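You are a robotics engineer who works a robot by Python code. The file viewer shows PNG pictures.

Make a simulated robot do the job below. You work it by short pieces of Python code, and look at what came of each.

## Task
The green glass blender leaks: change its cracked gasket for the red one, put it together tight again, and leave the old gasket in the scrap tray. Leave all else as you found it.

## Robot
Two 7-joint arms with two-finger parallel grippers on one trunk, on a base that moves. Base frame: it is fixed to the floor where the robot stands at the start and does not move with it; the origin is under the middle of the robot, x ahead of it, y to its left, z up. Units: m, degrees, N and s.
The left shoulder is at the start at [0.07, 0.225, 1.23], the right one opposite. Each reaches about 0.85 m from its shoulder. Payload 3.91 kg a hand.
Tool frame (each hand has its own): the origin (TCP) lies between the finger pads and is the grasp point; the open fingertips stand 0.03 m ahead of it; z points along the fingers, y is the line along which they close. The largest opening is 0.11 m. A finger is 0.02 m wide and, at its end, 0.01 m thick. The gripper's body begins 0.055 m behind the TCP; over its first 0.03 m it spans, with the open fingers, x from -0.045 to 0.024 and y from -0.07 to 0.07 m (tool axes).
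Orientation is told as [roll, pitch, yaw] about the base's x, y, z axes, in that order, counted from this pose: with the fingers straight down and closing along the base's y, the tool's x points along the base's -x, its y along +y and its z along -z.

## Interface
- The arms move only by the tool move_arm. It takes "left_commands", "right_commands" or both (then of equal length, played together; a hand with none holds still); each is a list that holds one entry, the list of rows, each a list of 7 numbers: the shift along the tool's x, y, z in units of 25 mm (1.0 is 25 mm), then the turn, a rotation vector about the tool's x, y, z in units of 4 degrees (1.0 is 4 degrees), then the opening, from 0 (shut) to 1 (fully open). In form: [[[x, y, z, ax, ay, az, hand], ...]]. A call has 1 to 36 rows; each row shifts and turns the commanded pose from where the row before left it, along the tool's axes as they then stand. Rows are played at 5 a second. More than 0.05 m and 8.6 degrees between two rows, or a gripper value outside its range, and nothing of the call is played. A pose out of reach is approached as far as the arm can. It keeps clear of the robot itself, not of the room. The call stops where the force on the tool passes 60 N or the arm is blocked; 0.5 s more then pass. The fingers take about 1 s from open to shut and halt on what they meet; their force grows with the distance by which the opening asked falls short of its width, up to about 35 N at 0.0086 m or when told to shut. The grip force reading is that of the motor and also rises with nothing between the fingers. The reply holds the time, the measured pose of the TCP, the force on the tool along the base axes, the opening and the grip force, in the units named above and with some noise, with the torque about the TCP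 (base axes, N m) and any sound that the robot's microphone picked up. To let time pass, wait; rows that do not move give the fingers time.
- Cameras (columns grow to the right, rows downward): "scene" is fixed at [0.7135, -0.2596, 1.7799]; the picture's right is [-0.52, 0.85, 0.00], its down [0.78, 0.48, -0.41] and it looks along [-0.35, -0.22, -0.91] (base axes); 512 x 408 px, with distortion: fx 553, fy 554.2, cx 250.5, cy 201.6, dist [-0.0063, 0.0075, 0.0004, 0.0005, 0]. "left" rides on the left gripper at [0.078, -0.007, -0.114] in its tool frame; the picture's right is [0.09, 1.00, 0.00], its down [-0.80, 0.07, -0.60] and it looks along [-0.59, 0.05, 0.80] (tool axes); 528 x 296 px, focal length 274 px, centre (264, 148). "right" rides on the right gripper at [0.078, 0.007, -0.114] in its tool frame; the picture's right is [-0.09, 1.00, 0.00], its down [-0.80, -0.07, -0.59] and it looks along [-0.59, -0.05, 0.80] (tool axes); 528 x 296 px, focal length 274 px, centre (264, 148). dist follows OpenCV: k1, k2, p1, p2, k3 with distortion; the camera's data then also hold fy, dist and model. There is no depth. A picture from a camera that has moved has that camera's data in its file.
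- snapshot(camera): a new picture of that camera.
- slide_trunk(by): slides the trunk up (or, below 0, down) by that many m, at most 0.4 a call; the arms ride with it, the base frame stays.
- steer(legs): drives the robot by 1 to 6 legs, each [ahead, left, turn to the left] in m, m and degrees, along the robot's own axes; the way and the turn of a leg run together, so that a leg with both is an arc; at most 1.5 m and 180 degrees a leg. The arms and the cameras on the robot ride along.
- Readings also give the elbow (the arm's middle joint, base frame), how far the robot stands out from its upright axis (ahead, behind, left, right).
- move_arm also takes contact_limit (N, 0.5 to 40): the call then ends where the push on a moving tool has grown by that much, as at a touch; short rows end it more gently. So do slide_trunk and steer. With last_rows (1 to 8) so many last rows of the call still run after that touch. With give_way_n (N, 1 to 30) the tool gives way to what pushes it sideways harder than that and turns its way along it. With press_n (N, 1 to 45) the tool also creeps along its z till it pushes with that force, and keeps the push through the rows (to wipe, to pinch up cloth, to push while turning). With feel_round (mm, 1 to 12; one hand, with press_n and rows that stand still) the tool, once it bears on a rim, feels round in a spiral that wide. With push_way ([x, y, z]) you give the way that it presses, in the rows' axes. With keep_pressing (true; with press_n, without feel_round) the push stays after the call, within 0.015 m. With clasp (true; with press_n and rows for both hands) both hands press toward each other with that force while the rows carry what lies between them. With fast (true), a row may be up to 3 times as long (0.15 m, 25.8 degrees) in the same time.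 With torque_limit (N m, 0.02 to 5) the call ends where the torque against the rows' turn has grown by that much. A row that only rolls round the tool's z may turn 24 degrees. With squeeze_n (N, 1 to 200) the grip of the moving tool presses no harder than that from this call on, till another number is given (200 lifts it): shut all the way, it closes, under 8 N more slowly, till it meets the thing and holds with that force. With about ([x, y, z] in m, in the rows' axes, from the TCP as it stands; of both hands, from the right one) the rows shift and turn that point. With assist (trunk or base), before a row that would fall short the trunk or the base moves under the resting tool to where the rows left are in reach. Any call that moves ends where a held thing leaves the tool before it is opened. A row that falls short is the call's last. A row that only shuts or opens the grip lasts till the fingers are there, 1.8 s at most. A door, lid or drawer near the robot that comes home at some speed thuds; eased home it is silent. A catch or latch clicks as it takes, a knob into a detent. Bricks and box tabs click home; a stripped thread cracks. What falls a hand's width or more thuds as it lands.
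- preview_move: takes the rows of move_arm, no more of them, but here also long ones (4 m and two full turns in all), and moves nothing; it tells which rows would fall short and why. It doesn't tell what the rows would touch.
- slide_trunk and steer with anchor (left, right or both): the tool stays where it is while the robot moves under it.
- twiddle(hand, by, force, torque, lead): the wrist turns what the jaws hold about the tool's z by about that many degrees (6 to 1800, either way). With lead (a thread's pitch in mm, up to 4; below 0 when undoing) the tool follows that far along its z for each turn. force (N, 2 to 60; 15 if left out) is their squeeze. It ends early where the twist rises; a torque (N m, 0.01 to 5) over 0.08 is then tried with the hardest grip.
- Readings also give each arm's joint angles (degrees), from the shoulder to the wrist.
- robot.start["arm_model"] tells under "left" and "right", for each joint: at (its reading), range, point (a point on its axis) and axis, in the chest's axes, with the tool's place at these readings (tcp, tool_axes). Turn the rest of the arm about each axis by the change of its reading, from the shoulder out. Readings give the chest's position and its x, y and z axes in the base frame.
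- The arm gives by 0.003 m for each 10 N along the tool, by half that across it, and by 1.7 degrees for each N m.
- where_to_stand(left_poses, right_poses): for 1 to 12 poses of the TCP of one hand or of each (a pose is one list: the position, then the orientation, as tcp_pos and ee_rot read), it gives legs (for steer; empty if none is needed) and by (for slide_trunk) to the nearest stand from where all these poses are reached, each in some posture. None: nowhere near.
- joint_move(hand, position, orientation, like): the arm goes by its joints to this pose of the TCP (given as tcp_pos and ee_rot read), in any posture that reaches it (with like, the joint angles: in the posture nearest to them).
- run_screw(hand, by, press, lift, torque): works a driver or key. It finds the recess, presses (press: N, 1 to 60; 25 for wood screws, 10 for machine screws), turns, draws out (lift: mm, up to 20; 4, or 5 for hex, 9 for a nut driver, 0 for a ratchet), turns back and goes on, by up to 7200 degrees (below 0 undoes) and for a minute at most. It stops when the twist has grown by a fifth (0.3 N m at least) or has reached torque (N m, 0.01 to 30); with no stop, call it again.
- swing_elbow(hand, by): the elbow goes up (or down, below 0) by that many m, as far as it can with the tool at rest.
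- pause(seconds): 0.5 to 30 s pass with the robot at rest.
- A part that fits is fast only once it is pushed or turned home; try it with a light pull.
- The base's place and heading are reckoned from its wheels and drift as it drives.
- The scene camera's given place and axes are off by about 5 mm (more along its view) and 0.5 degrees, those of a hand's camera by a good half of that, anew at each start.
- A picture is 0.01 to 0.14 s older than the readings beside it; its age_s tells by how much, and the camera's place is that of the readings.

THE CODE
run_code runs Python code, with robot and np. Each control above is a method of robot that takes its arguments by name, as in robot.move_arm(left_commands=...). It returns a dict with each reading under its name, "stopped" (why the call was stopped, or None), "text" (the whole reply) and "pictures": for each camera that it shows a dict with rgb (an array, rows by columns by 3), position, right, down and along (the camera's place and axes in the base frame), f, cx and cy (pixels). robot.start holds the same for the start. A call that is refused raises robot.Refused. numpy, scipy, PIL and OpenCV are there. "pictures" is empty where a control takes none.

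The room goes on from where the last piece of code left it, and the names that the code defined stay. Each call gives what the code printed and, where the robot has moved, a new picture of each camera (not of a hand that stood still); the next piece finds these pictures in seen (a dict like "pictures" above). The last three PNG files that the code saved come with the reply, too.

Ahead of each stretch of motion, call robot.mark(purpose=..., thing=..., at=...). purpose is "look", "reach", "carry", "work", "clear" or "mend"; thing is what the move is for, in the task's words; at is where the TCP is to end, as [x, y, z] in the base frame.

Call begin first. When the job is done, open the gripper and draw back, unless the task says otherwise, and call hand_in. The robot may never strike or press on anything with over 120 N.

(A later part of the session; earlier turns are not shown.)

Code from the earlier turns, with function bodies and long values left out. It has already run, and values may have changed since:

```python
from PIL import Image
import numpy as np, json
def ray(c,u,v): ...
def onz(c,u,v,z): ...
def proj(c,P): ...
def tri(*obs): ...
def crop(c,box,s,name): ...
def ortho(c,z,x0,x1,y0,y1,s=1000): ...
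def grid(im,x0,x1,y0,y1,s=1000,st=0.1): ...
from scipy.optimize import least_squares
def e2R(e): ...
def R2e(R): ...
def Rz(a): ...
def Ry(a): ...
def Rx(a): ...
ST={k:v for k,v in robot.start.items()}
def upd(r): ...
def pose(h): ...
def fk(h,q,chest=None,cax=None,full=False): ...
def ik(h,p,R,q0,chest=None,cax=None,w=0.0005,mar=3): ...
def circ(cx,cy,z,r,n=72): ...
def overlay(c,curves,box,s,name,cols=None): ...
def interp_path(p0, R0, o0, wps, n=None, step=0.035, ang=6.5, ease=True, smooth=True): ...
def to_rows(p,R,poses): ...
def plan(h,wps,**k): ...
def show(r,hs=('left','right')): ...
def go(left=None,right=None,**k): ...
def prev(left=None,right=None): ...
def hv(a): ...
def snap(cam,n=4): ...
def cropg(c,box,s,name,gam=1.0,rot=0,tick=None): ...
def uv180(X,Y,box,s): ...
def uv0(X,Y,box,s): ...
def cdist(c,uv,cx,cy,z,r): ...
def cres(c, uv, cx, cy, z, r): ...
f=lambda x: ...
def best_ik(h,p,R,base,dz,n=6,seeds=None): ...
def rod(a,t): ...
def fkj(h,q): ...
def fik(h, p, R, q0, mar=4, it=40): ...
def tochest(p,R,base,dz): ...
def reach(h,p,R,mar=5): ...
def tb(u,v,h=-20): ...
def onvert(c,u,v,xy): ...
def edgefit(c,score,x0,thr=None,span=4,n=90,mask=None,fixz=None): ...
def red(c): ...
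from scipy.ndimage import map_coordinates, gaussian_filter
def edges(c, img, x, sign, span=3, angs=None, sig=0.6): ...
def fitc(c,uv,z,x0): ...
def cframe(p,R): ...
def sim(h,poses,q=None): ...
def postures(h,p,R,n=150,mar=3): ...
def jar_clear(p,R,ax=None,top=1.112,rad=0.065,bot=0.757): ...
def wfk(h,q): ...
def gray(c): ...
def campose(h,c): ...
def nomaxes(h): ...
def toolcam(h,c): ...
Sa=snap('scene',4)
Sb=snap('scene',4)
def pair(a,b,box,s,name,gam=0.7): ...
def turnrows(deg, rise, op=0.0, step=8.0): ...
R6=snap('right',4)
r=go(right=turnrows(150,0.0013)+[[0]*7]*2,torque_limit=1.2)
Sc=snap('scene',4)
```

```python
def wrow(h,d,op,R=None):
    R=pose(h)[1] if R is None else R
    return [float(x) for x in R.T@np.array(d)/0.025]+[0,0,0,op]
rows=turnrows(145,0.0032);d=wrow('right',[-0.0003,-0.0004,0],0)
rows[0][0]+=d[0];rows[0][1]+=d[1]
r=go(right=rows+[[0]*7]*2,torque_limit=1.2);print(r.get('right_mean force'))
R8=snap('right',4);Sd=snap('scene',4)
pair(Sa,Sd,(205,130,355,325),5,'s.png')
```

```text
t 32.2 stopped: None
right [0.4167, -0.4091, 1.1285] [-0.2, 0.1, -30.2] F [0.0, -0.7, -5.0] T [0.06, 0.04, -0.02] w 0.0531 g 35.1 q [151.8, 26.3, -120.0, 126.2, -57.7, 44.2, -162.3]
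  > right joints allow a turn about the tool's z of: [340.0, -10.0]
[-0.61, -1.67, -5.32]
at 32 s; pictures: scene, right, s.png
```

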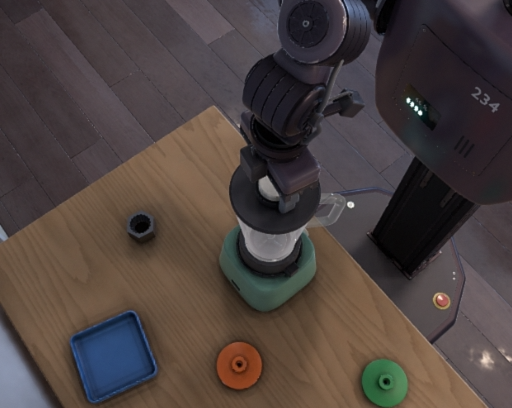

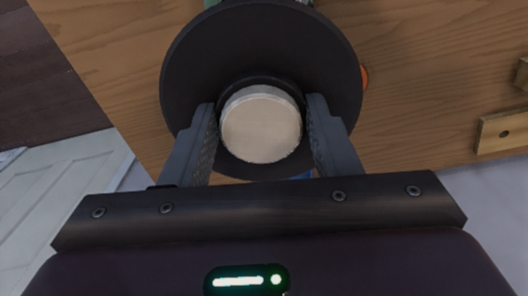

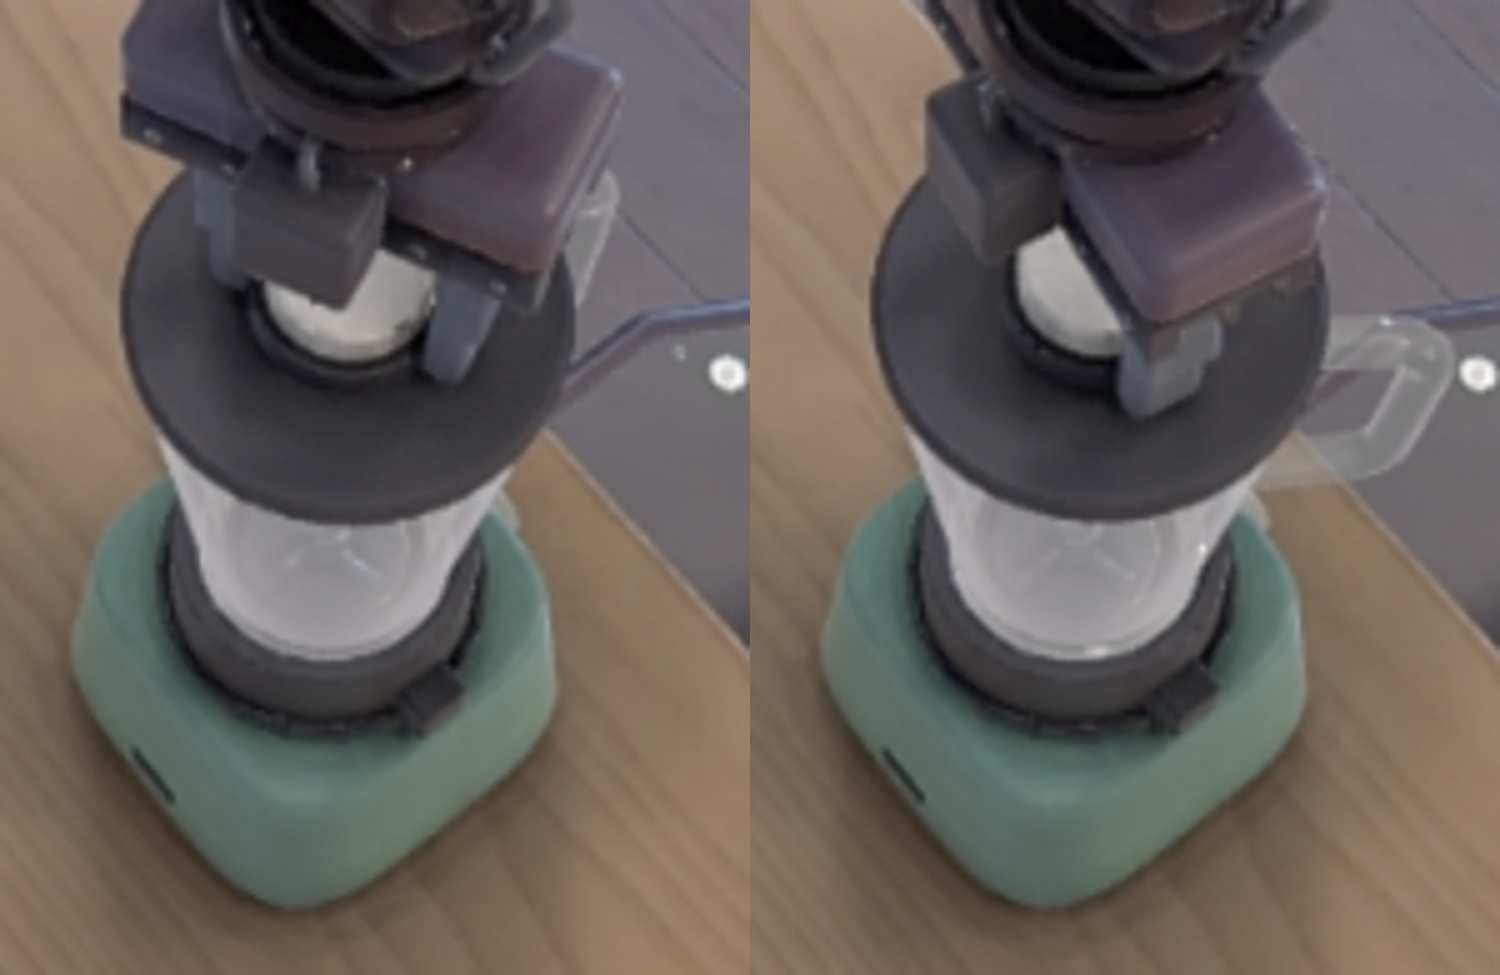

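```python
Sd=snap('scene',10)
r=go(right=[[0,0,-0.1,0,0,0,0]]*2+[[0]*7]*3);print(r.get('right_mean force'))
Se=snap('scene',10)
def shift(a,b,box):
    A=gray(a)[box[1]:box[3],box[0]:box[2]]
    yy,xx=np.mgrid[box[1]:box[3],box[0]:box[2]];G=gaussian_filter(gray(b),0.5);A=gaussian_filter(gray(a),0.5)[box[1]:box[3],box[0]:box[2]]
    s=least_squares(lambda x:(map_coordinates(G,[yy+x[1],xx+x[0]],order=3)*x[2]-A).ravel(),[0.01,0.01,1],diff_step=None)
    return s.x
LUG=(282,260,301,280);BASEB=(226,274,245,294);KNB=(228,200,262,232)
print('lug',shift(Sd,Se,LUG),'base',shift(Sd,Se,BASEB),'lid',shift(Sd,Se,KNB))
print('1mm up =',np.diff(proj(Sd,[[0.43,-0.35,0.885],[0.43,-0.35,0.886]]),axis=0),np.diff(proj(Sd,[[0.46,-0.43,1.09],[0.46,-0.43,1.091]]),axis=0))
print('lid since start',shift(Sa,Sd,KNB),shift(Sa,Sc,(262,222,290,238)),shift(Sa,Sd,(262,222,290,238)))
pair(Sd,Se,(225,215,320,295),8,'s.png',0.55)
```

```text
t 33.3 stopped: None
right [0.4165, -0.4077, 1.1345] [-0.1, 0.0, -30.2] F [0.5, 0.5, 0.0] T [0.01, -0.04, 0.0] w 0.0531 g 35.2 q [152.5, 26.4, -119.7, 125.8, -58.1, 45.0, -162.7]
  > right joints allow a turn about the tool's z of: [340.0, -10.0]
  > heard: pop
[-0.42, -0.73, -0.76]
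lug [ 0.0055 -0.0183  0.996 ] base [0.005  0.0037 0.999 ] lid [-0.1839 -1.2657  0.9787]
1mm up = [[ 0.0412 -0.1835]] [[-0.0111 -0.2976]]
lid since start [ 0.1593 -0.7271  0.9857] [ 0.1951 -0.3761  0.9995] [ 0.4247 -0.7256  1.0054]
at 33 s; pictures: scene, right, s.png
```

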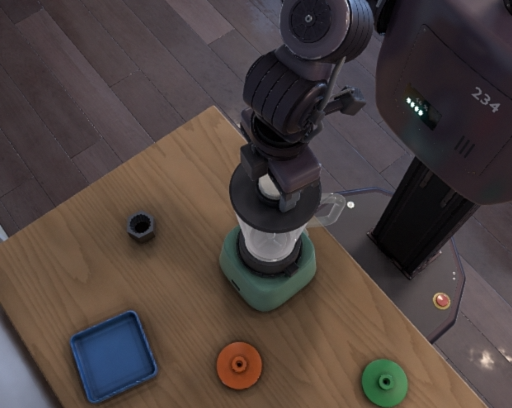

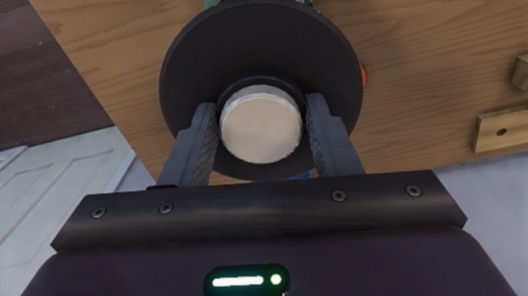

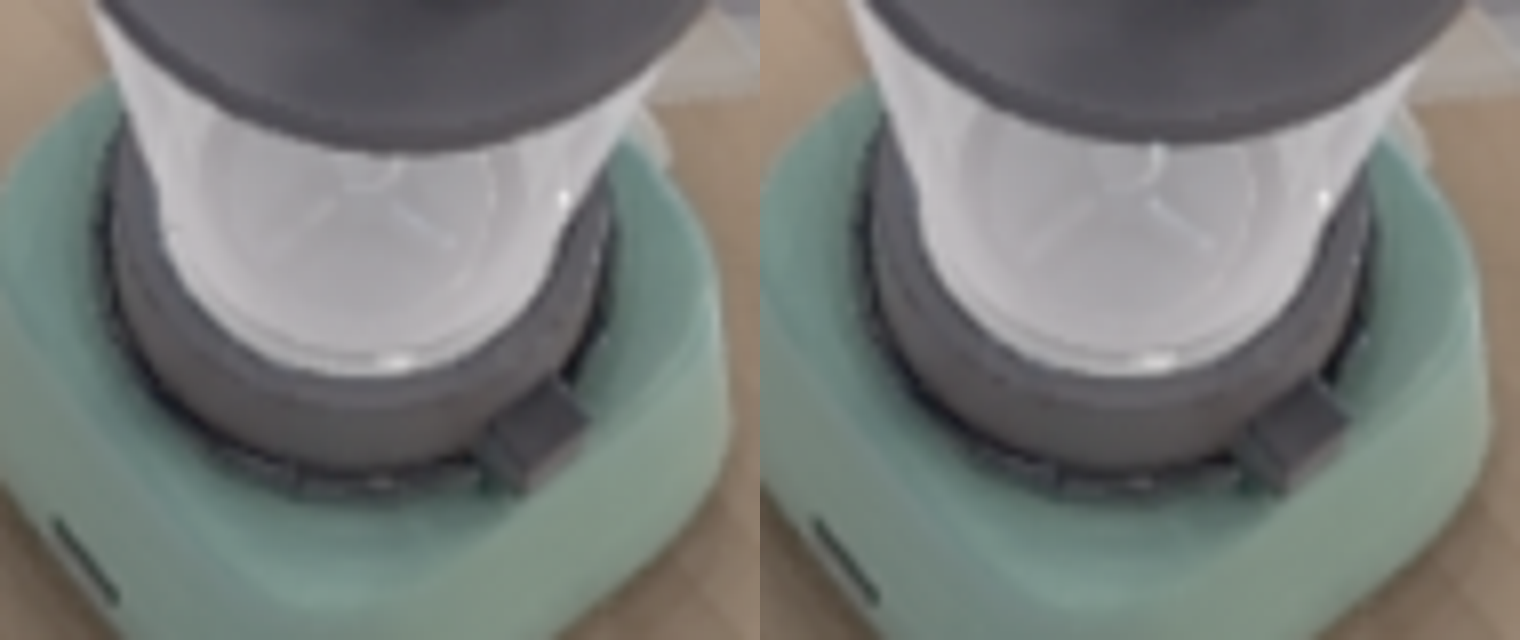

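```python
robot.mark(purpose="mend",thing="blender lid (press it home again)",at=[0.416,-0.410,1.127])
r=go(right=[[0,0,0.1,0,0,0,0]]*2+[[0,0,0.08,0,0,0,0]]*3+[[0]*7]*3,contact_limit=25);print(r.get('right_mean force'))
Sf=snap('scene',10);print('lid vs before pop',shift(Sd,Sf,KNB),shift(Sd,Sf,(262,222,290,238)))
```

```text
t 35.1 stopped: None
right [0.4157, -0.4085, 1.1277] [0.0, 0.0, -30.4] F [-0.6, -3.2, 8.9] T [0.02, 0.05, 0.0] w 0.0531 g 35.4 q [151.6, 26.4, -119.8, 126.3, -57.8, 43.9, -162.1]
  > right joints allow a turn about the tool's z of: [340.0, -10.0]
[-0.91, -3.25, 9.51]
lid vs before pop [ 0.1318 -0.247   0.9908] [ 0.1906 -0.0935  1.0009]
at 35 s; pictures: scene, right
```

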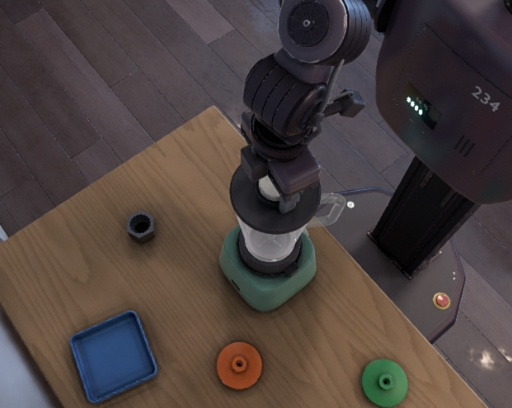

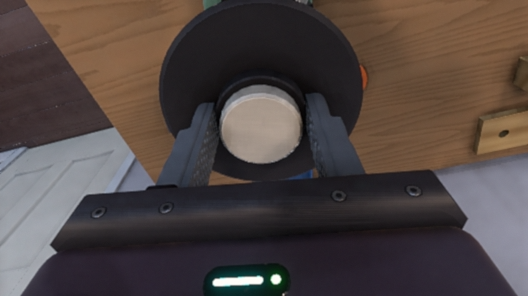

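```python
r=go(right=[[0,0,0.06,0,0,0,0]]*2+[[0]*7]*3);print(r.get('right_mean force'))
Sf=snap('scene',10);print('lid vs before pop',shift(Sd,Sf,KNB),shift(Sd,Sf,(262,222,290,238)))
R9=snap('right',4)
print('lid in hand picture',shift(R8,R9,(235,140,290,172)),shift(R6,R8,(235,140,290,172)))
```

```text
t 36.2 stopped: None
right [0.4157, -0.4084, 1.1277] [-0.1, -0.3, -30.3] F [-1.5, -4.7, 19.4] T [-0.05, 0.09, 0.01] w 0.0531 g 35.0 q [151.5, 26.2, -119.8, 126.1, -57.8, 43.7, -162.2]
  > right joints allow a turn about the tool's z of: [340.0, -10.0]
  > heard: snap
[-1.74, -4.72, 19.5]
lid vs before pop [ 0.1388 -0.2042  0.9937] [ 0.1629 -0.0342  1.0023]
lid in hand picture [-0.0755  0.0386  1.0994] [-0.1698 -0.1063  0.9834]
at 36 s; pictures: scene
```

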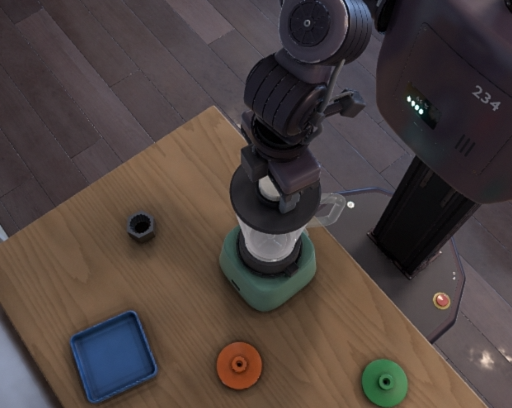

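```python
AX=np.array([0.4160,-0.4095])
def side(az,up=True,tilt=0):
    # fingers point toward the axis from azimuth az (hand stands at az); tilt>0: fingers dip
    z=-hv(az)*np.cos(np.radians(tilt))+np.array([0,0,-np.sin(np.radians(tilt))]);x=np.array([0,0,1.])*(1 if up else -1);x=x-z*(x@z);x/=np.linalg.norm(x);return np.stack([x,np.cross(z,x),z],1)
print(ST['left_joint angles'])
for nm,p,R in [('grasp95',np.r_[AX,0.99]+0.012*hv(95),side(95)),('pre95',np.r_[AX,0.99]+0.18*hv(95),side(95)),('grasp115',np.r_[AX,0.99]+0.012*hv(115),side(115)),('pre115',np.r_[AX,0.99]+0.18*hv(115),side(115)),('down',[0.65,-0.19,0.86],side(115)),('downpre',np.array([0.65,-0.19,0.86])+0.12*hv(115),side(115)),
   ('gasket',[0.845,0.086,0.795],e2R([0,0,70])),('gasket hi',[0.845,0.086,0.95],e2R([0,0,70])),('plate',[0.47,-0.25,0.80],e2R([0,0,70]))]:
    print(nm);o=postures('left',p,R,n=120)
```

```text
[140.6, 51.7, -147.7, 86.6, -77.4, 29.6, -156.9]
grasp95
   [ -21.   17.  -24.  126.  -36.   -5. -169.] elbow [-0.02  0.31 -0.28]
   [  -3.   39.  -48.  127.   -8.   -1. -157.] elbow [ 0.07  0.41 -0.24]
   [  31.   50.  -87.  127.   19.   -2. -145.] elbow [ 0.18  0.44 -0.18]
   [  68.   41. -129.  126.   46.   -8. -133.] elbow [ 0.28  0.41 -0.1 ]
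pre95
   [ -56.   53.    2.  140.  -17.   25. -158.] elbow [-0.07  0.47 -0.12]
   [ -54.   72.   -9.  140.    6.   26. -152.] elbow [ 0.    0.51 -0.07]
   [ -53.   35.    9.  139.  -38.   23. -163.] elbow [-0.11  0.4  -0.16]
   [ -46.   10.   18.  137.  -68.   17. -169.] elbow [-0.13  0.29 -0.22]
   [ -28.   84.  -41.  140.   21.   25. -148.] elbow [ 0.06  0.52 -0.05]
   [  -8.   85.  -62.  140.   24.   25. -147.] elbow [ 0.07  0.53 -0.04]
   [  21.   86.  -91.  140.   26.   24. -147.] elbow [ 0.08  0.53 -0.04]
   [  59.   84. -131.  139.   31.   24. -146.] elbow [ 0.1   0.53 -0.03]
   [ 149.   97.  143.  140.   20.   25. -148.] elbow [ 0.06  0.52 -0.05]
grasp115
   [-49. -20. -18. 128. -43. -13. 155.] elbow [-0.13  0.12 -0.2 ]
   [-35.   9. -33. 129. -12.  -7. 169.] elbow [-0.09  0.27 -0.25]
   [  17.   39.  -88.  128.   42.  -12. -167.] elbow [ 0.14  0.4  -0.24]
   [  52.   30. -125.  126.   70.  -23. -156.] elbow [ 0.27  0.37 -0.17]
   [  98.  -12. -137.  126.  -69. -111.   24.] elbow [0.36 0.15 0.03]
   [ 108.  -20. -143.  128.  -47. -106.   15.] elbow [0.34 0.11 0.07]
pre115
down
   [ -13.   38.   -9.   93.  -23.   31. -157.] elbow [ 0.03  0.41 -0.24]
   [ -13.   26.    3.   91.  -42.   26. -168.] elbow [ 0.03  0.36 -0.27]
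   [  -9.   49.  -26.   94.   -2.   33. -144.] elbow [ 0.05  0.45 -0.2 ]
   [   4.   59.  -50.   93.   19.   32. -131.] elbow [ 0.09  0.48 -0.17]
   [  17.   62.  -69.   92.   32.   29. -123.] elbow [ 0.12  0.48 -0.15]
   [  35.   62.  -94.   91.   44.   25. -116.] elbow [ 0.15  0.48 -0.13]
   [  52.   59. -120.   88.   57.   19. -108.] elbow [ 0.19  0.48 -0.11]
   [  65.   52. -142.   85.   70.   10. -101.] elbow [ 0.24  0.46 -0.1 ]
downpre
   [ -35.   52.   -2.   98.   -7.   45. -147.] elbow [-0.02  0.46 -0.16]
   [ -30.   32.   17.   95.  -47.   39. -169.] elbow [-0.04  0.39 -0.23]
   [ -27.   66.  -26.   97.   24.   44. -129.] elbow [ 0.02  0.5  -0.12]
   [ -15.   72.  -46.   96.   37.   41. -122.] elbow [ 0.05  0.51 -0.11]
   [  16.   75.  -85.   94.   53.   36. -113.] elbow [ 0.1   0.51 -0.1 ]
   [  38.   73. -113.   92.   63.   32. -108.] elbow [ 0.13  0.51 -0.09]
   [  59.   66. -143.   89.   77.   23. -102.] elbow [ 0.17  0.5  -0.08]
   [ 167.  108.  132.   96.   39.   41. -121.] elbow [ 0.06  0.51 -0.11]
gasket
   [ 44.  25.  21.  34. -13. -83.  72.] elbow [ 0.27  0.36 -0.18]
   [ 47.  21.  22.  33.  18. -82.  43.] elbow [ 0.28  0.34 -0.18]
   [ 48.  29.  16.  27. -32. -79.  90.] elbow [ 0.27  0.38 -0.16]
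   [ 62.  33.  -4.   5. -45. -63. 103.] elbow [ 0.3   0.39 -0.1 ]
   [ 62.  22.  29.  10.  45. -66.  16.] elbow [ 0.32  0.35 -0.11]
gasket hi
   [  46.   23.   21.   57.    1. -107.   59.] elbow [ 0.28  0.35 -0.18]
   [  47.   25.   11.   54.   28. -108.   38.] elbow [ 0.28  0.36 -0.17]
   [  48.   23.   28.   54.  -25. -107.   80.] elbow [ 0.28  0.35 -0.17]
   [  53.   25.   34.   45.  -53. -108.  103.] elbow [ 0.29  0.36 -0.15]
   [  59.   26.   -3.   34.   69. -107.    0.] elbow [ 0.31  0.36 -0.12]
   [  62.   31.   30.   28.  -75. -104.  125.] elbow [ 0.3   0.39 -0.1 ]
   [ 93.  27. 122.  19.  81.  32. -47.] elbow [0.33 0.38 0.  ]
   [  93.   35. -125.   19.  -81.   32.  166.] elbow [0.32 0.39 0.  ]
   [108.  22. 144.  48.  46.  50. -83.] elbow [0.33 0.35 0.07]
plate
   [ -14.   -2.  -17.  114.  -27. -103.  133.] elbow [ 0.02  0.21 -0.3 ]
   [ -13.  -14.   -5.  111.  -59. -108.  150.] elbow [ 0.02  0.15 -0.29]
   [ -11.    7.  -28.  115.    3. -102.  116.] elbow [ 0.03  0.25 -0.3 ]
   [  -5.   13.  -39.  114.   32. -104.  100.] elbow [ 0.06  0.28 -0.3 ]
   [  12.   22.  -60.  109.   75. -112.   77.] elbow [ 0.14  0.32 -0.28]
   [  63.   32.  -92.  108.  -81.  -27. -105.] elbow [ 0.3   0.37 -0.12]
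   [  96.   18. -132.  112.  -51.   -9.  -91.] elbow [0.36 0.31 0.02]
at 36 s; pictures: none, as the robot has not moved
```

```python
AZ=82
pL=np.r_[AX,0.995]+0.18*hv(AZ);RL=side(AZ)
wl=[(pL,RL,1.0)]
ps=interp_path(*pose('left'),1.0,wl,n=19);o=sim('left',ps);print(o[-1],max(e for q,e in o))
rowsL=plan('left',wl,n=19)
v=np.array([12,22]+[24]*11+[18,9.]);print(v.sum())
rowsR=[[0,0,-0.13,0,0,0,0.0],[0,0,-0.13,0,0,0,0.62],[0,0,0,0,0,0,0.62],[0,0,0,0,0,0,0.62]]+[[0,0,0,0,0,float(a/4),0.62] for a in v]
print(len(rowsR));prev(left=rowsL,right=rowsR)
```

```text
(array([  90.0018,   81.5362, -146.    ,  131.108 ,   21.044 ,   34.7693, -131.7424]), np.float64(2.571963670764542e-05)) 8.122220084969328e-05
325.0
19
every row is in reach
at 36 s; pictures: scene
```

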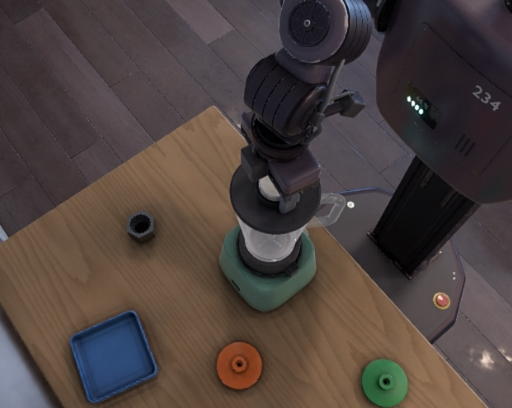

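```python
rowsR=[[0,0,-0.24,0,0,0,0.0],[0,0,0,0,0,0,0.62],[0,0,0,0,0,0,0.62],[0,0,0,0,0,0,0.62]]+[[0,0,0,0,0,float(a/4),0.62] for a in v]
robot.mark(purpose="reach",thing="blender jar (new grip on the knob; left hand to the jar's side)",at=[float(x) for x in pL])
r=go(left=rowsL,right=rowsR)
L3=snap('left',8);R10=snap('right',4);Sg=snap('scene',8)
cropg(L3,(170,0,360,190),6,'l.png',0.7)
```

```text
t 41.5 stopped: None
left [0.4426, -0.2317, 0.9948] [88.2, 89.8, 170.5] F [0.3, 0.5, -0.5] T [0.0, -0.02, -0.01] w 0.1102 g 0.3 q [81.6, 84.7, -135.7, 132.0, 17.2, 35.4, -132.6]
right [0.4181, -0.409, 1.1274] [-0.1, -0.1, 4.8] F [0.2, -0.4, 0.5] T [0.04, -0.05, 0.0] w 0.0678 g 0.1 q [141.7, 29.9, -109.2, 124.7, -70.5, 40.5, 159.0]
  > left joints allow a turn about the tool's z of: [40.0, -300.0]
  > right joints allow a turn about the tool's z of: [10.0, -340.0]
at 42 s; pictures: scene, right, left, l.png
```

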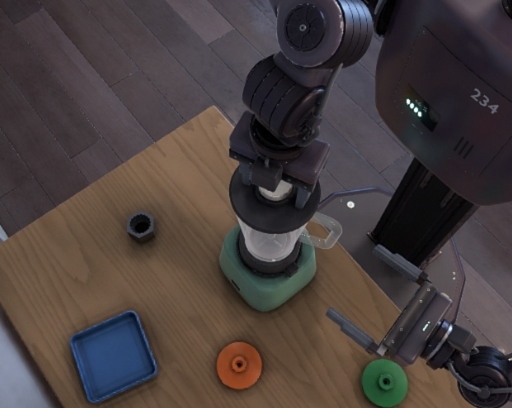

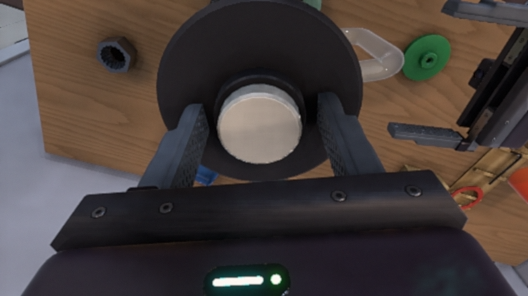

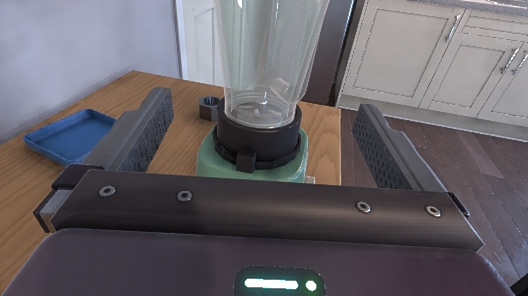

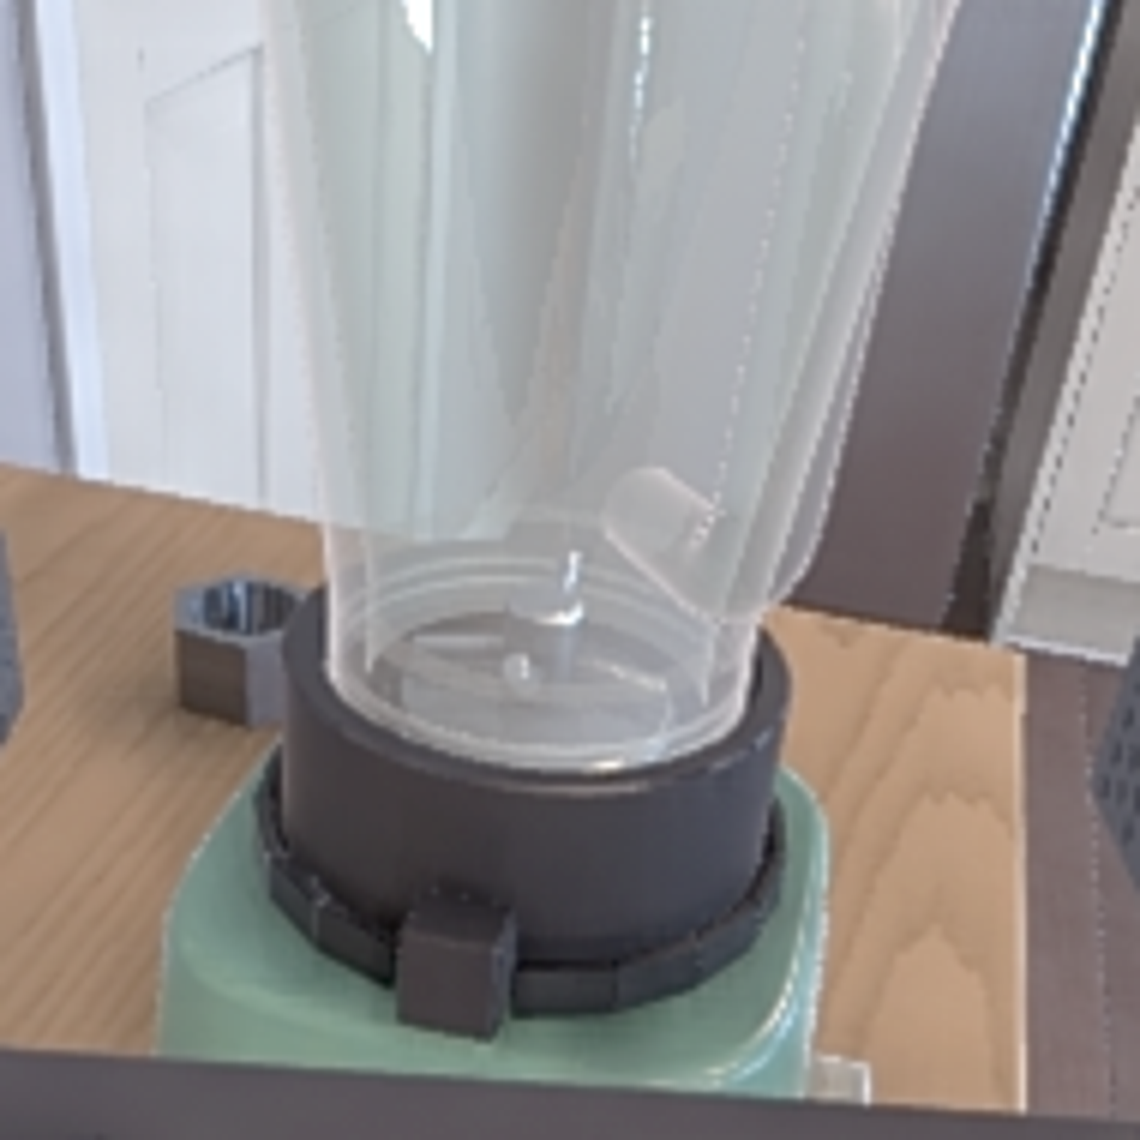

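```python
KB=(235,140,290,172)
d=shift(R6,R10,KB);print('knob px shift',d)
dy=d[0]*0.145/274
robot.mark(purpose="work",thing="blender jar (unscrew from its collar)",at=[0.416,-0.410,1.130])
r=go(right=[[0,dy/0.025,0,0,0,0,0.55],[0]*7,[0]*7,[0]*7]);print(r.get('right_mean force'))
La=snap('left',8)
r=go(right=turnrows(135,0.0015)+[[0]*7]*2,torque_limit=1.2);print(r.get('right_mean force'))
Lb=snap('left',8)
pair(La,Lb,(210,70,310,160),7.5,'l.png',0.8)
```

```text
knob px shift [-1.1914  0.2336  0.9948]
t 43.1 stopped: None
right [0.4155, -0.4089, 1.1266] [0.1, 0.0, 4.9] F [-0.5, -1.5, 0.2] T [0.03, -0.05, -0.01] w 0.0529 g 34.7 q [141.6, 29.8, -109.1, 124.7, -70.6, 40.6, 159.0]
  > right joints allow a turn about the tool's z of: [10.0, -340.0]
[-0.35, -1.86, -0.13]
t 47.2 stopped: None
right [0.4161, -0.409, 1.1282] [0.0, 0.0, 139.7] F [-2.8, 0.2, 1.3] T [0.04, -0.07, -0.06] w 0.0529 g 34.9 q [150.4, 27.1, -118.2, 125.7, -60.2, 44.0, 26.7]
  > right joints allow a turn about the tool's z of: [150.0, -200.0]
[-2.34, 0.06, 1.6]
at 47 s; pictures: scene, right, left, l.png
```

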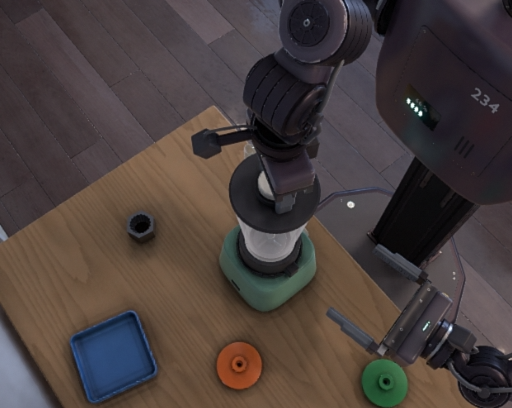

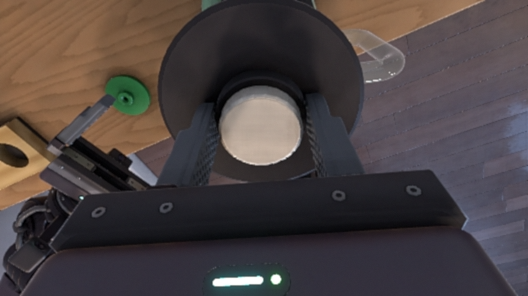

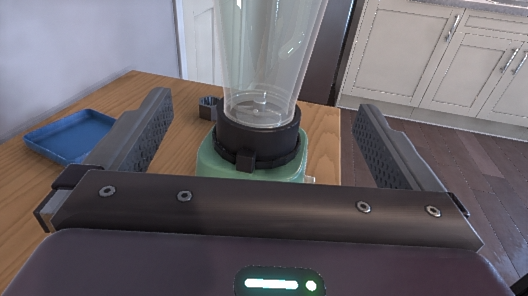

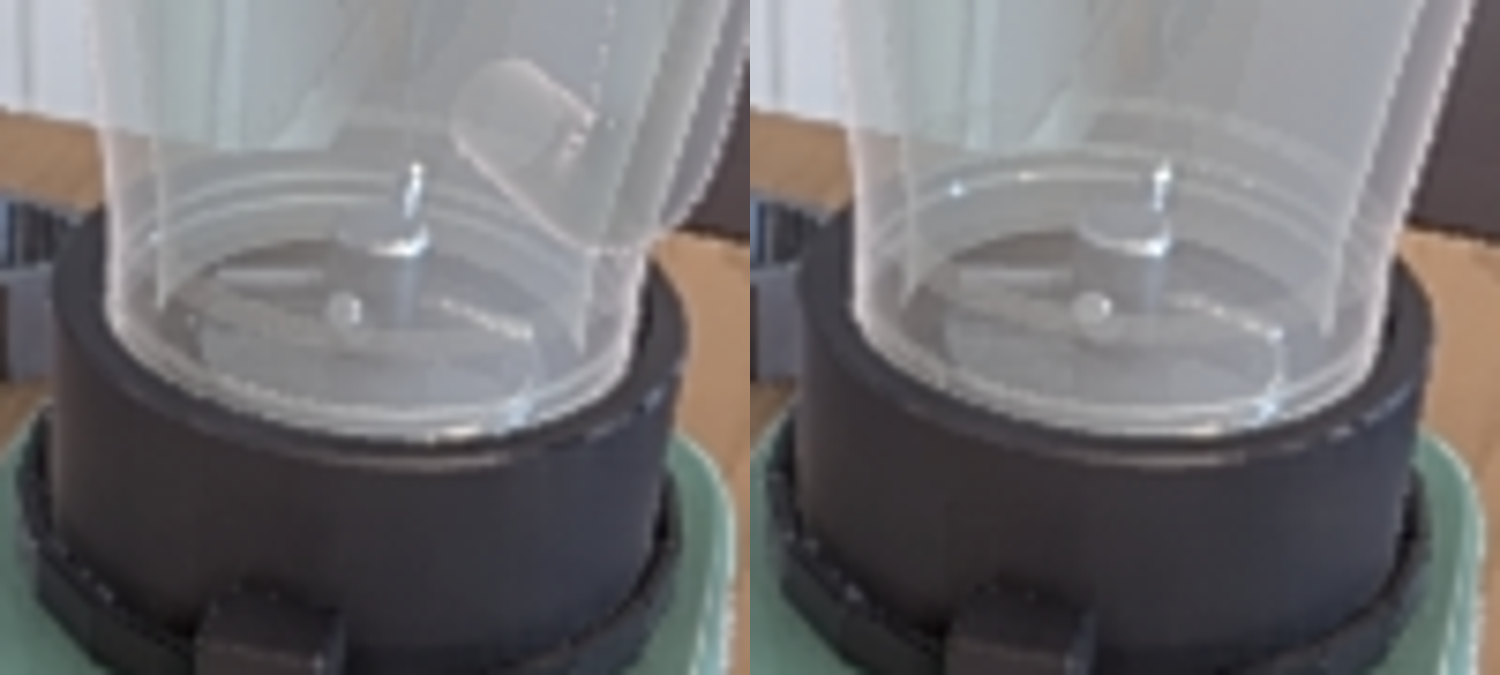

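```python
r=go(right=turnrows(95,0.0011)+[[0]*7]*2,torque_limit=1.2);print(r.get('right_mean force'))
Lc=snap('left',8)
r=go(right=turnrows(95,0.0011)+[[0]*7]*2,torque_limit=1.2);print(r.get('right_mean force'))
Ld=snap('left',8)
pair(Lc,Ld,(210,70,310,160),7.5,'l.png',0.8)
```

```text
t 50.3 stopped: None
right [0.4157, -0.4096, 1.1285] [0.0, -0.2, -124.9] F [-0.7, -3.0, 0.2] T [-0.05, 0.06, -0.03] w 0.0529 g 35.3 q [150.7, 27.0, -118.0, 125.5, -60.4, 44.5, -68.8]
  > right joints allow a turn about the tool's z of: [240.0, -110.0]
[-0.47, -2.75, -0.29]
t 53.7 stopped: None
right [0.4162, -0.4095, 1.1286] [0.0, 0.0, -29.7] F [0.6, -0.4, -1.1] T [-0.02, -0.04, -0.02] w 0.0529 g 34.6 q [153.0, 26.2, -120.6, 125.9, -57.1, 45.0, -162.9]
  > right joints allow a turn about the tool's z of: [340.0, -10.0]
[0.81, -0.81, -1.79]
at 54 s; pictures: scene, right, l.png
```

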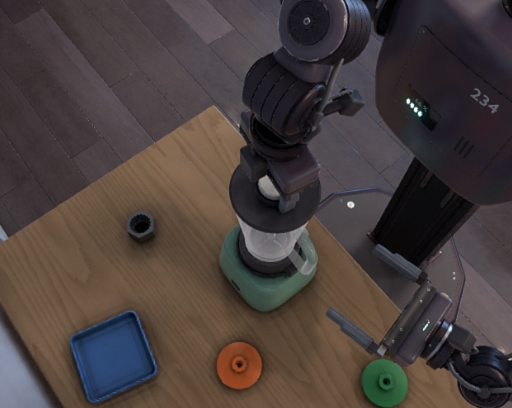

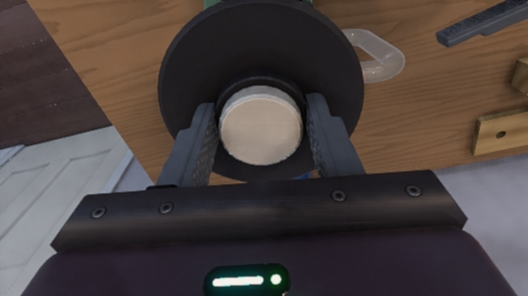

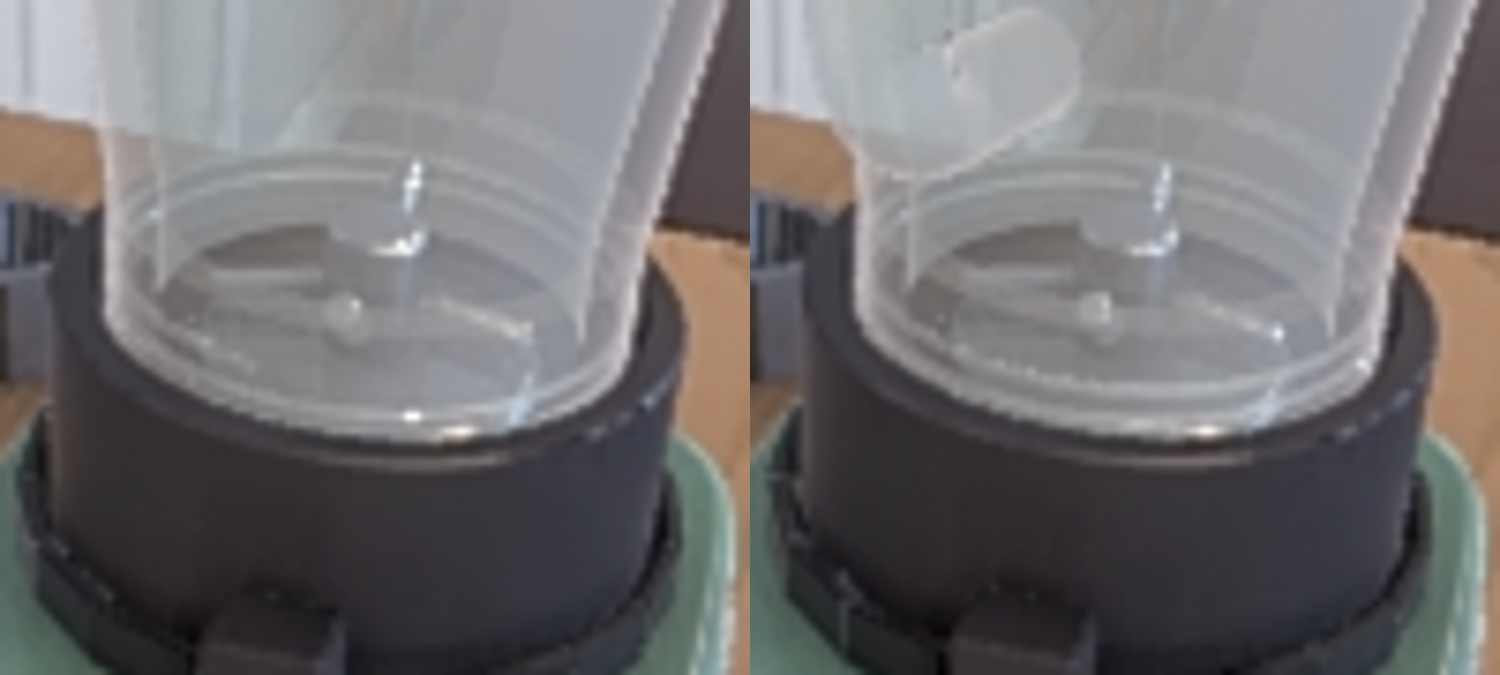

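```python
import matplotlib
matplotlib.use('Agg')
import matplotlib.pyplot as plt
fig,axs=plt.subplots(2,1,figsize=(12,10))
for nm,c in (('325',La),('460',Lb),('555',Lc),('650',Ld)):
    g=gray(c);axs[0].plot(np.arange(78,112),g[78:112,250:254].mean(1),label=nm);axs[1].plot(np.arange(78,112),g[78:112,267:272].mean(1),label=nm)
axs[0].legend();axs[0].grid();axs[1].grid();plt.savefig('p.png');plt.close()
print(np.diff(proj(La,[[0.413,-0.445,0.90],[0.413,-0.445,0.901]]),axis=0))
for a,b in ((La,Lb),(Lb,Lc),(Lc,Ld)):
    out=[]
    for box in ((243,97,254,104),(262,80,275,88)):
        yy,xx=np.mgrid[box[1]:box[3],box[0]:box[2]];G=gaussian_filter(gray(b),0.5);A=gaussian_filter(gray(a),0.5)[box[1]:box[3],box[0]:box[2]]
        s=least_squares(lambda x:(map_coordinates(G,[yy+x[0],xx],order=3)+x[1]-A).ravel(),[-0.5,0.1]);out.append(s.x[0])
    print(out)
```

```text
Traceback (most recent call last):
  File "code39", line 2, in <module>
    import matplotlib
ModuleNotFoundError: No module named 'matplotlib'
at 54 s; pictures: none, as the robot has not moved
```

```python
print(np.diff(proj(La,[[0.413,-0.445,0.90],[0.413,-0.445,0.901]]),axis=0))
def vshift(a,b,box):
    yy,xx=np.mgrid[box[1]:box[3],box[0]:box[2]];G=gaussian_filter(gray(b),0.5);A=gaussian_filter(gray(a),0.5)[box[1]:box[3],box[0]:box[2]]
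    s=least_squares(lambda x:(map_coordinates(G,[yy+x[0],xx],order=3)+x[1]-A).ravel(),[-0.5,0.1]);return round(float(s.x[0]),2)
for a,b in ((La,Lb),(Lb,Lc),(Lc,Ld)):
    print([vshift(a,b,box) for box in ((243,97,254,104),(258,80,263,88),(270,81,280,88))])
ims=[np.array(Image.fromarray(c['rgb']).crop((235,75,290,135)).resize((385,840),Image.BICUBIC)) for c in (La,Lb,Lc,Ld)]
Image.fromarray(np.clip((np.hstack(ims).astype(float)-80)*2.2,0,255).astype(np.uint8)).save('p.png')
```

```text
[[ 0.0582 -0.6672]]
[-1.33, -1.56, -1.87]
[-0.69, -0.99, -0.82]
[-0.19, -0.04, -0.24]
at 54 s; pictures: p.png
```

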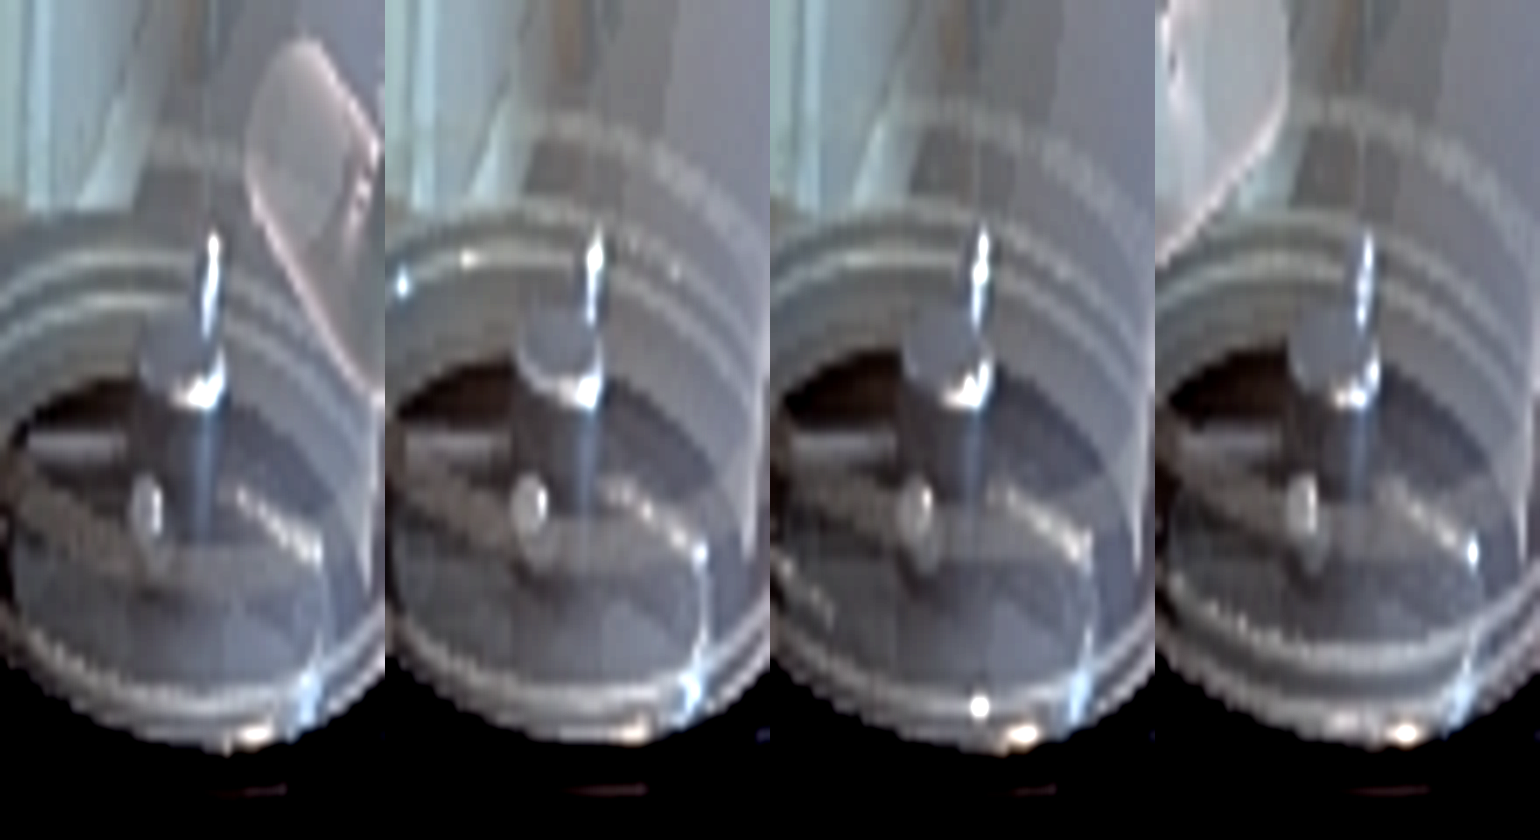

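```python
v2=[12,22,24,24,24,24,22,14,4.];print(sum(v2))
rowsR=[[0,0,0.02,0,0,0,0.60],[0,0,0,0,0,0,0.60],[0,0,0,0,0,0,0.60]]+[[0,0,0,0,0,float(a/4),0.60] for a in v2]+[[0]*7]*3
r=go(right=rowsR);print(r.get('right_mean force'))
Le=snap('left',8)
r=go(right=turnrows(170,0.0005)+[[0]*7]*2,torque_limit=1.2);print(r.get('right_mean force'))
Lf=snap('left',8)
for a,b in ((Ld,Le),(Le,Lf)):
    print([vshift(a,b,box) for box in ((243,97,254,104),(258,80,263,88),(270,81,280,88))])
pair(Le,Lf,(210,70,310,160),7.5,'l.png',0.8)
```

```text
170.0
t 58.0 stopped: None
right [0.4168, -0.4107, 1.1306] [0.0, 0.0, 160.0] F [1.1, 1.8, 0.9] T [0.02, -0.02, 0.01] w 0.0528 g 34.9 q [142.3, 29.9, -109.2, 124.5, -70.7, 41.3, 3.4]
  > right joints allow a turn about the tool's z of: [170.0, -180.0]
[0.91, 0.85, 1.06]
t 63.1 stopped: None
right [0.4166, -0.4107, 1.1306] [0.0, -0.1, -30.1] F [-1.1, -0.3, 0.7] T [0.03, -0.02, -0.02] w 0.0528 g 35.4 q [153.4, 26.1, -120.9, 125.9, -56.7, 45.3, -162.5]
  > right joints allow a turn about the tool's z of: [340.0, -10.0]
[-0.9, -1.16, 1.21]
[-0.11, -0.09, -0.06]
[0.04, 0.03, 0.14]
at 63 s; pictures: scene, l.png
```

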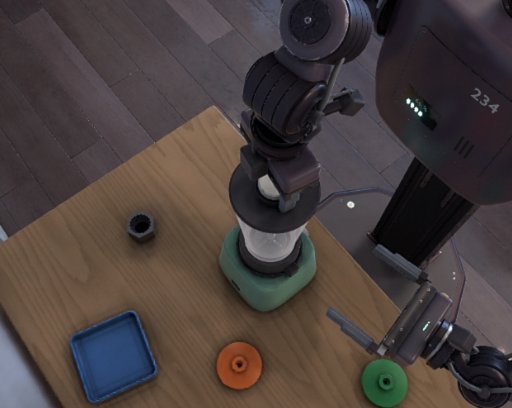

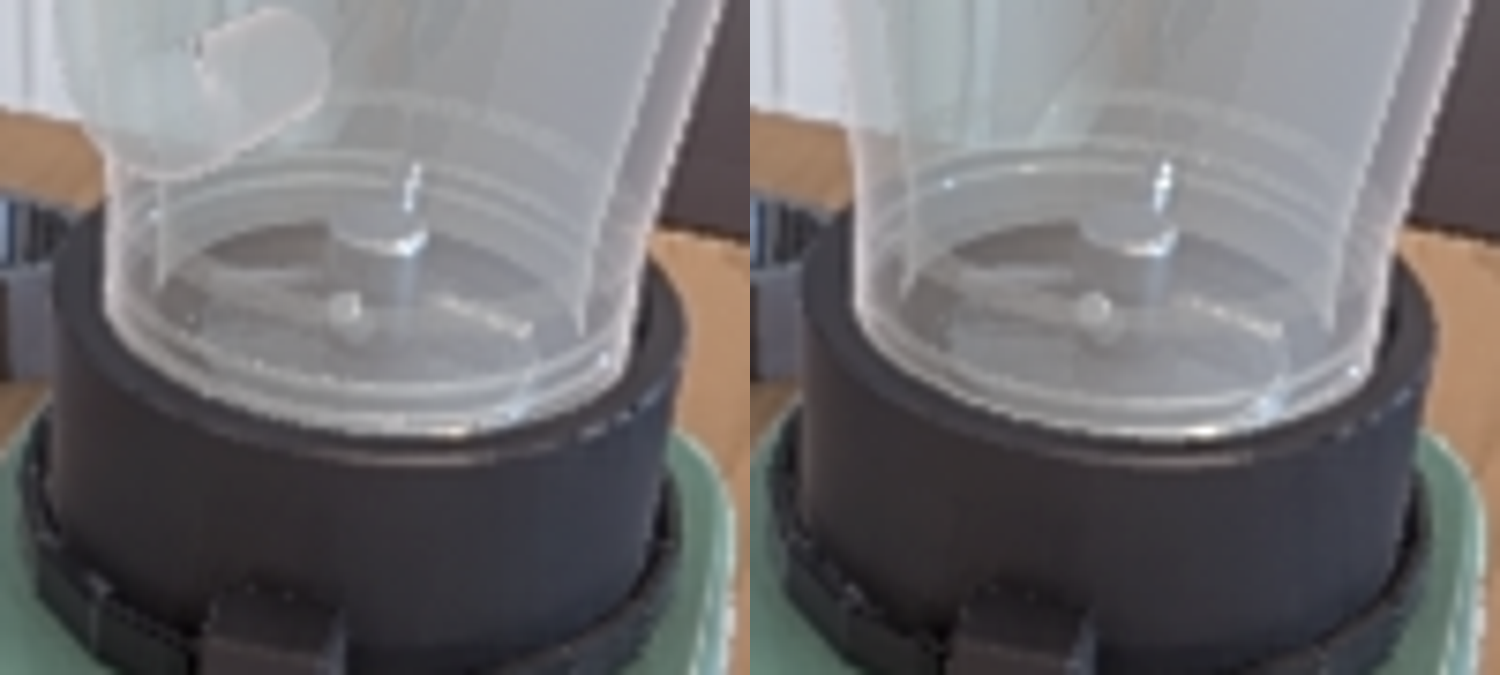

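```python
TL=toolcam('left',Lf);w=0.055
tips=np.array([[.01,-w,.03],[-.01,-w,.03],[.01,w,.03],[-.01,w,.03]])
print('left tips nominal',proj(TL,tips))
overlay(TL,[tips[i:i+1] for i in range(4)],(140,75,200,135),12,'a.png');overlay(TL,[tips[i:i+1] for i in range(4)],(335,90,395,150),12,'b.png')
Image.fromarray(np.hstack([np.array(Image.open('a.png')),np.array(Image.open('b.png'))])).save('l2.png')
print(campose('left',Lf))
cv=[circ(*AX,0.914,0.05),circ(*AX,0.94,0.0435),circ(*AX,0.97,0.0465),circ(*AX,1.0,0.0495),circ(*AX,1.03,0.0525)]
overlay(Lf,cv,(190,0,350,180),7,'l.png')
```

```text
left tips nominal [[168.1049  86.437 ]
 [172.0594 117.3557]
 [359.8283 102.0345]
 [350.3821 130.8342]]
(array([ 0.4421, -0.2336,  0.995 ]), array([[ 0.0033, -0.9907, -0.1362],
       [-0.0017,  0.1362, -0.9907],
       [ 1.    ,  0.0035, -0.0012]]))
at 63 s; pictures: b.png, l2.png, l.png
```

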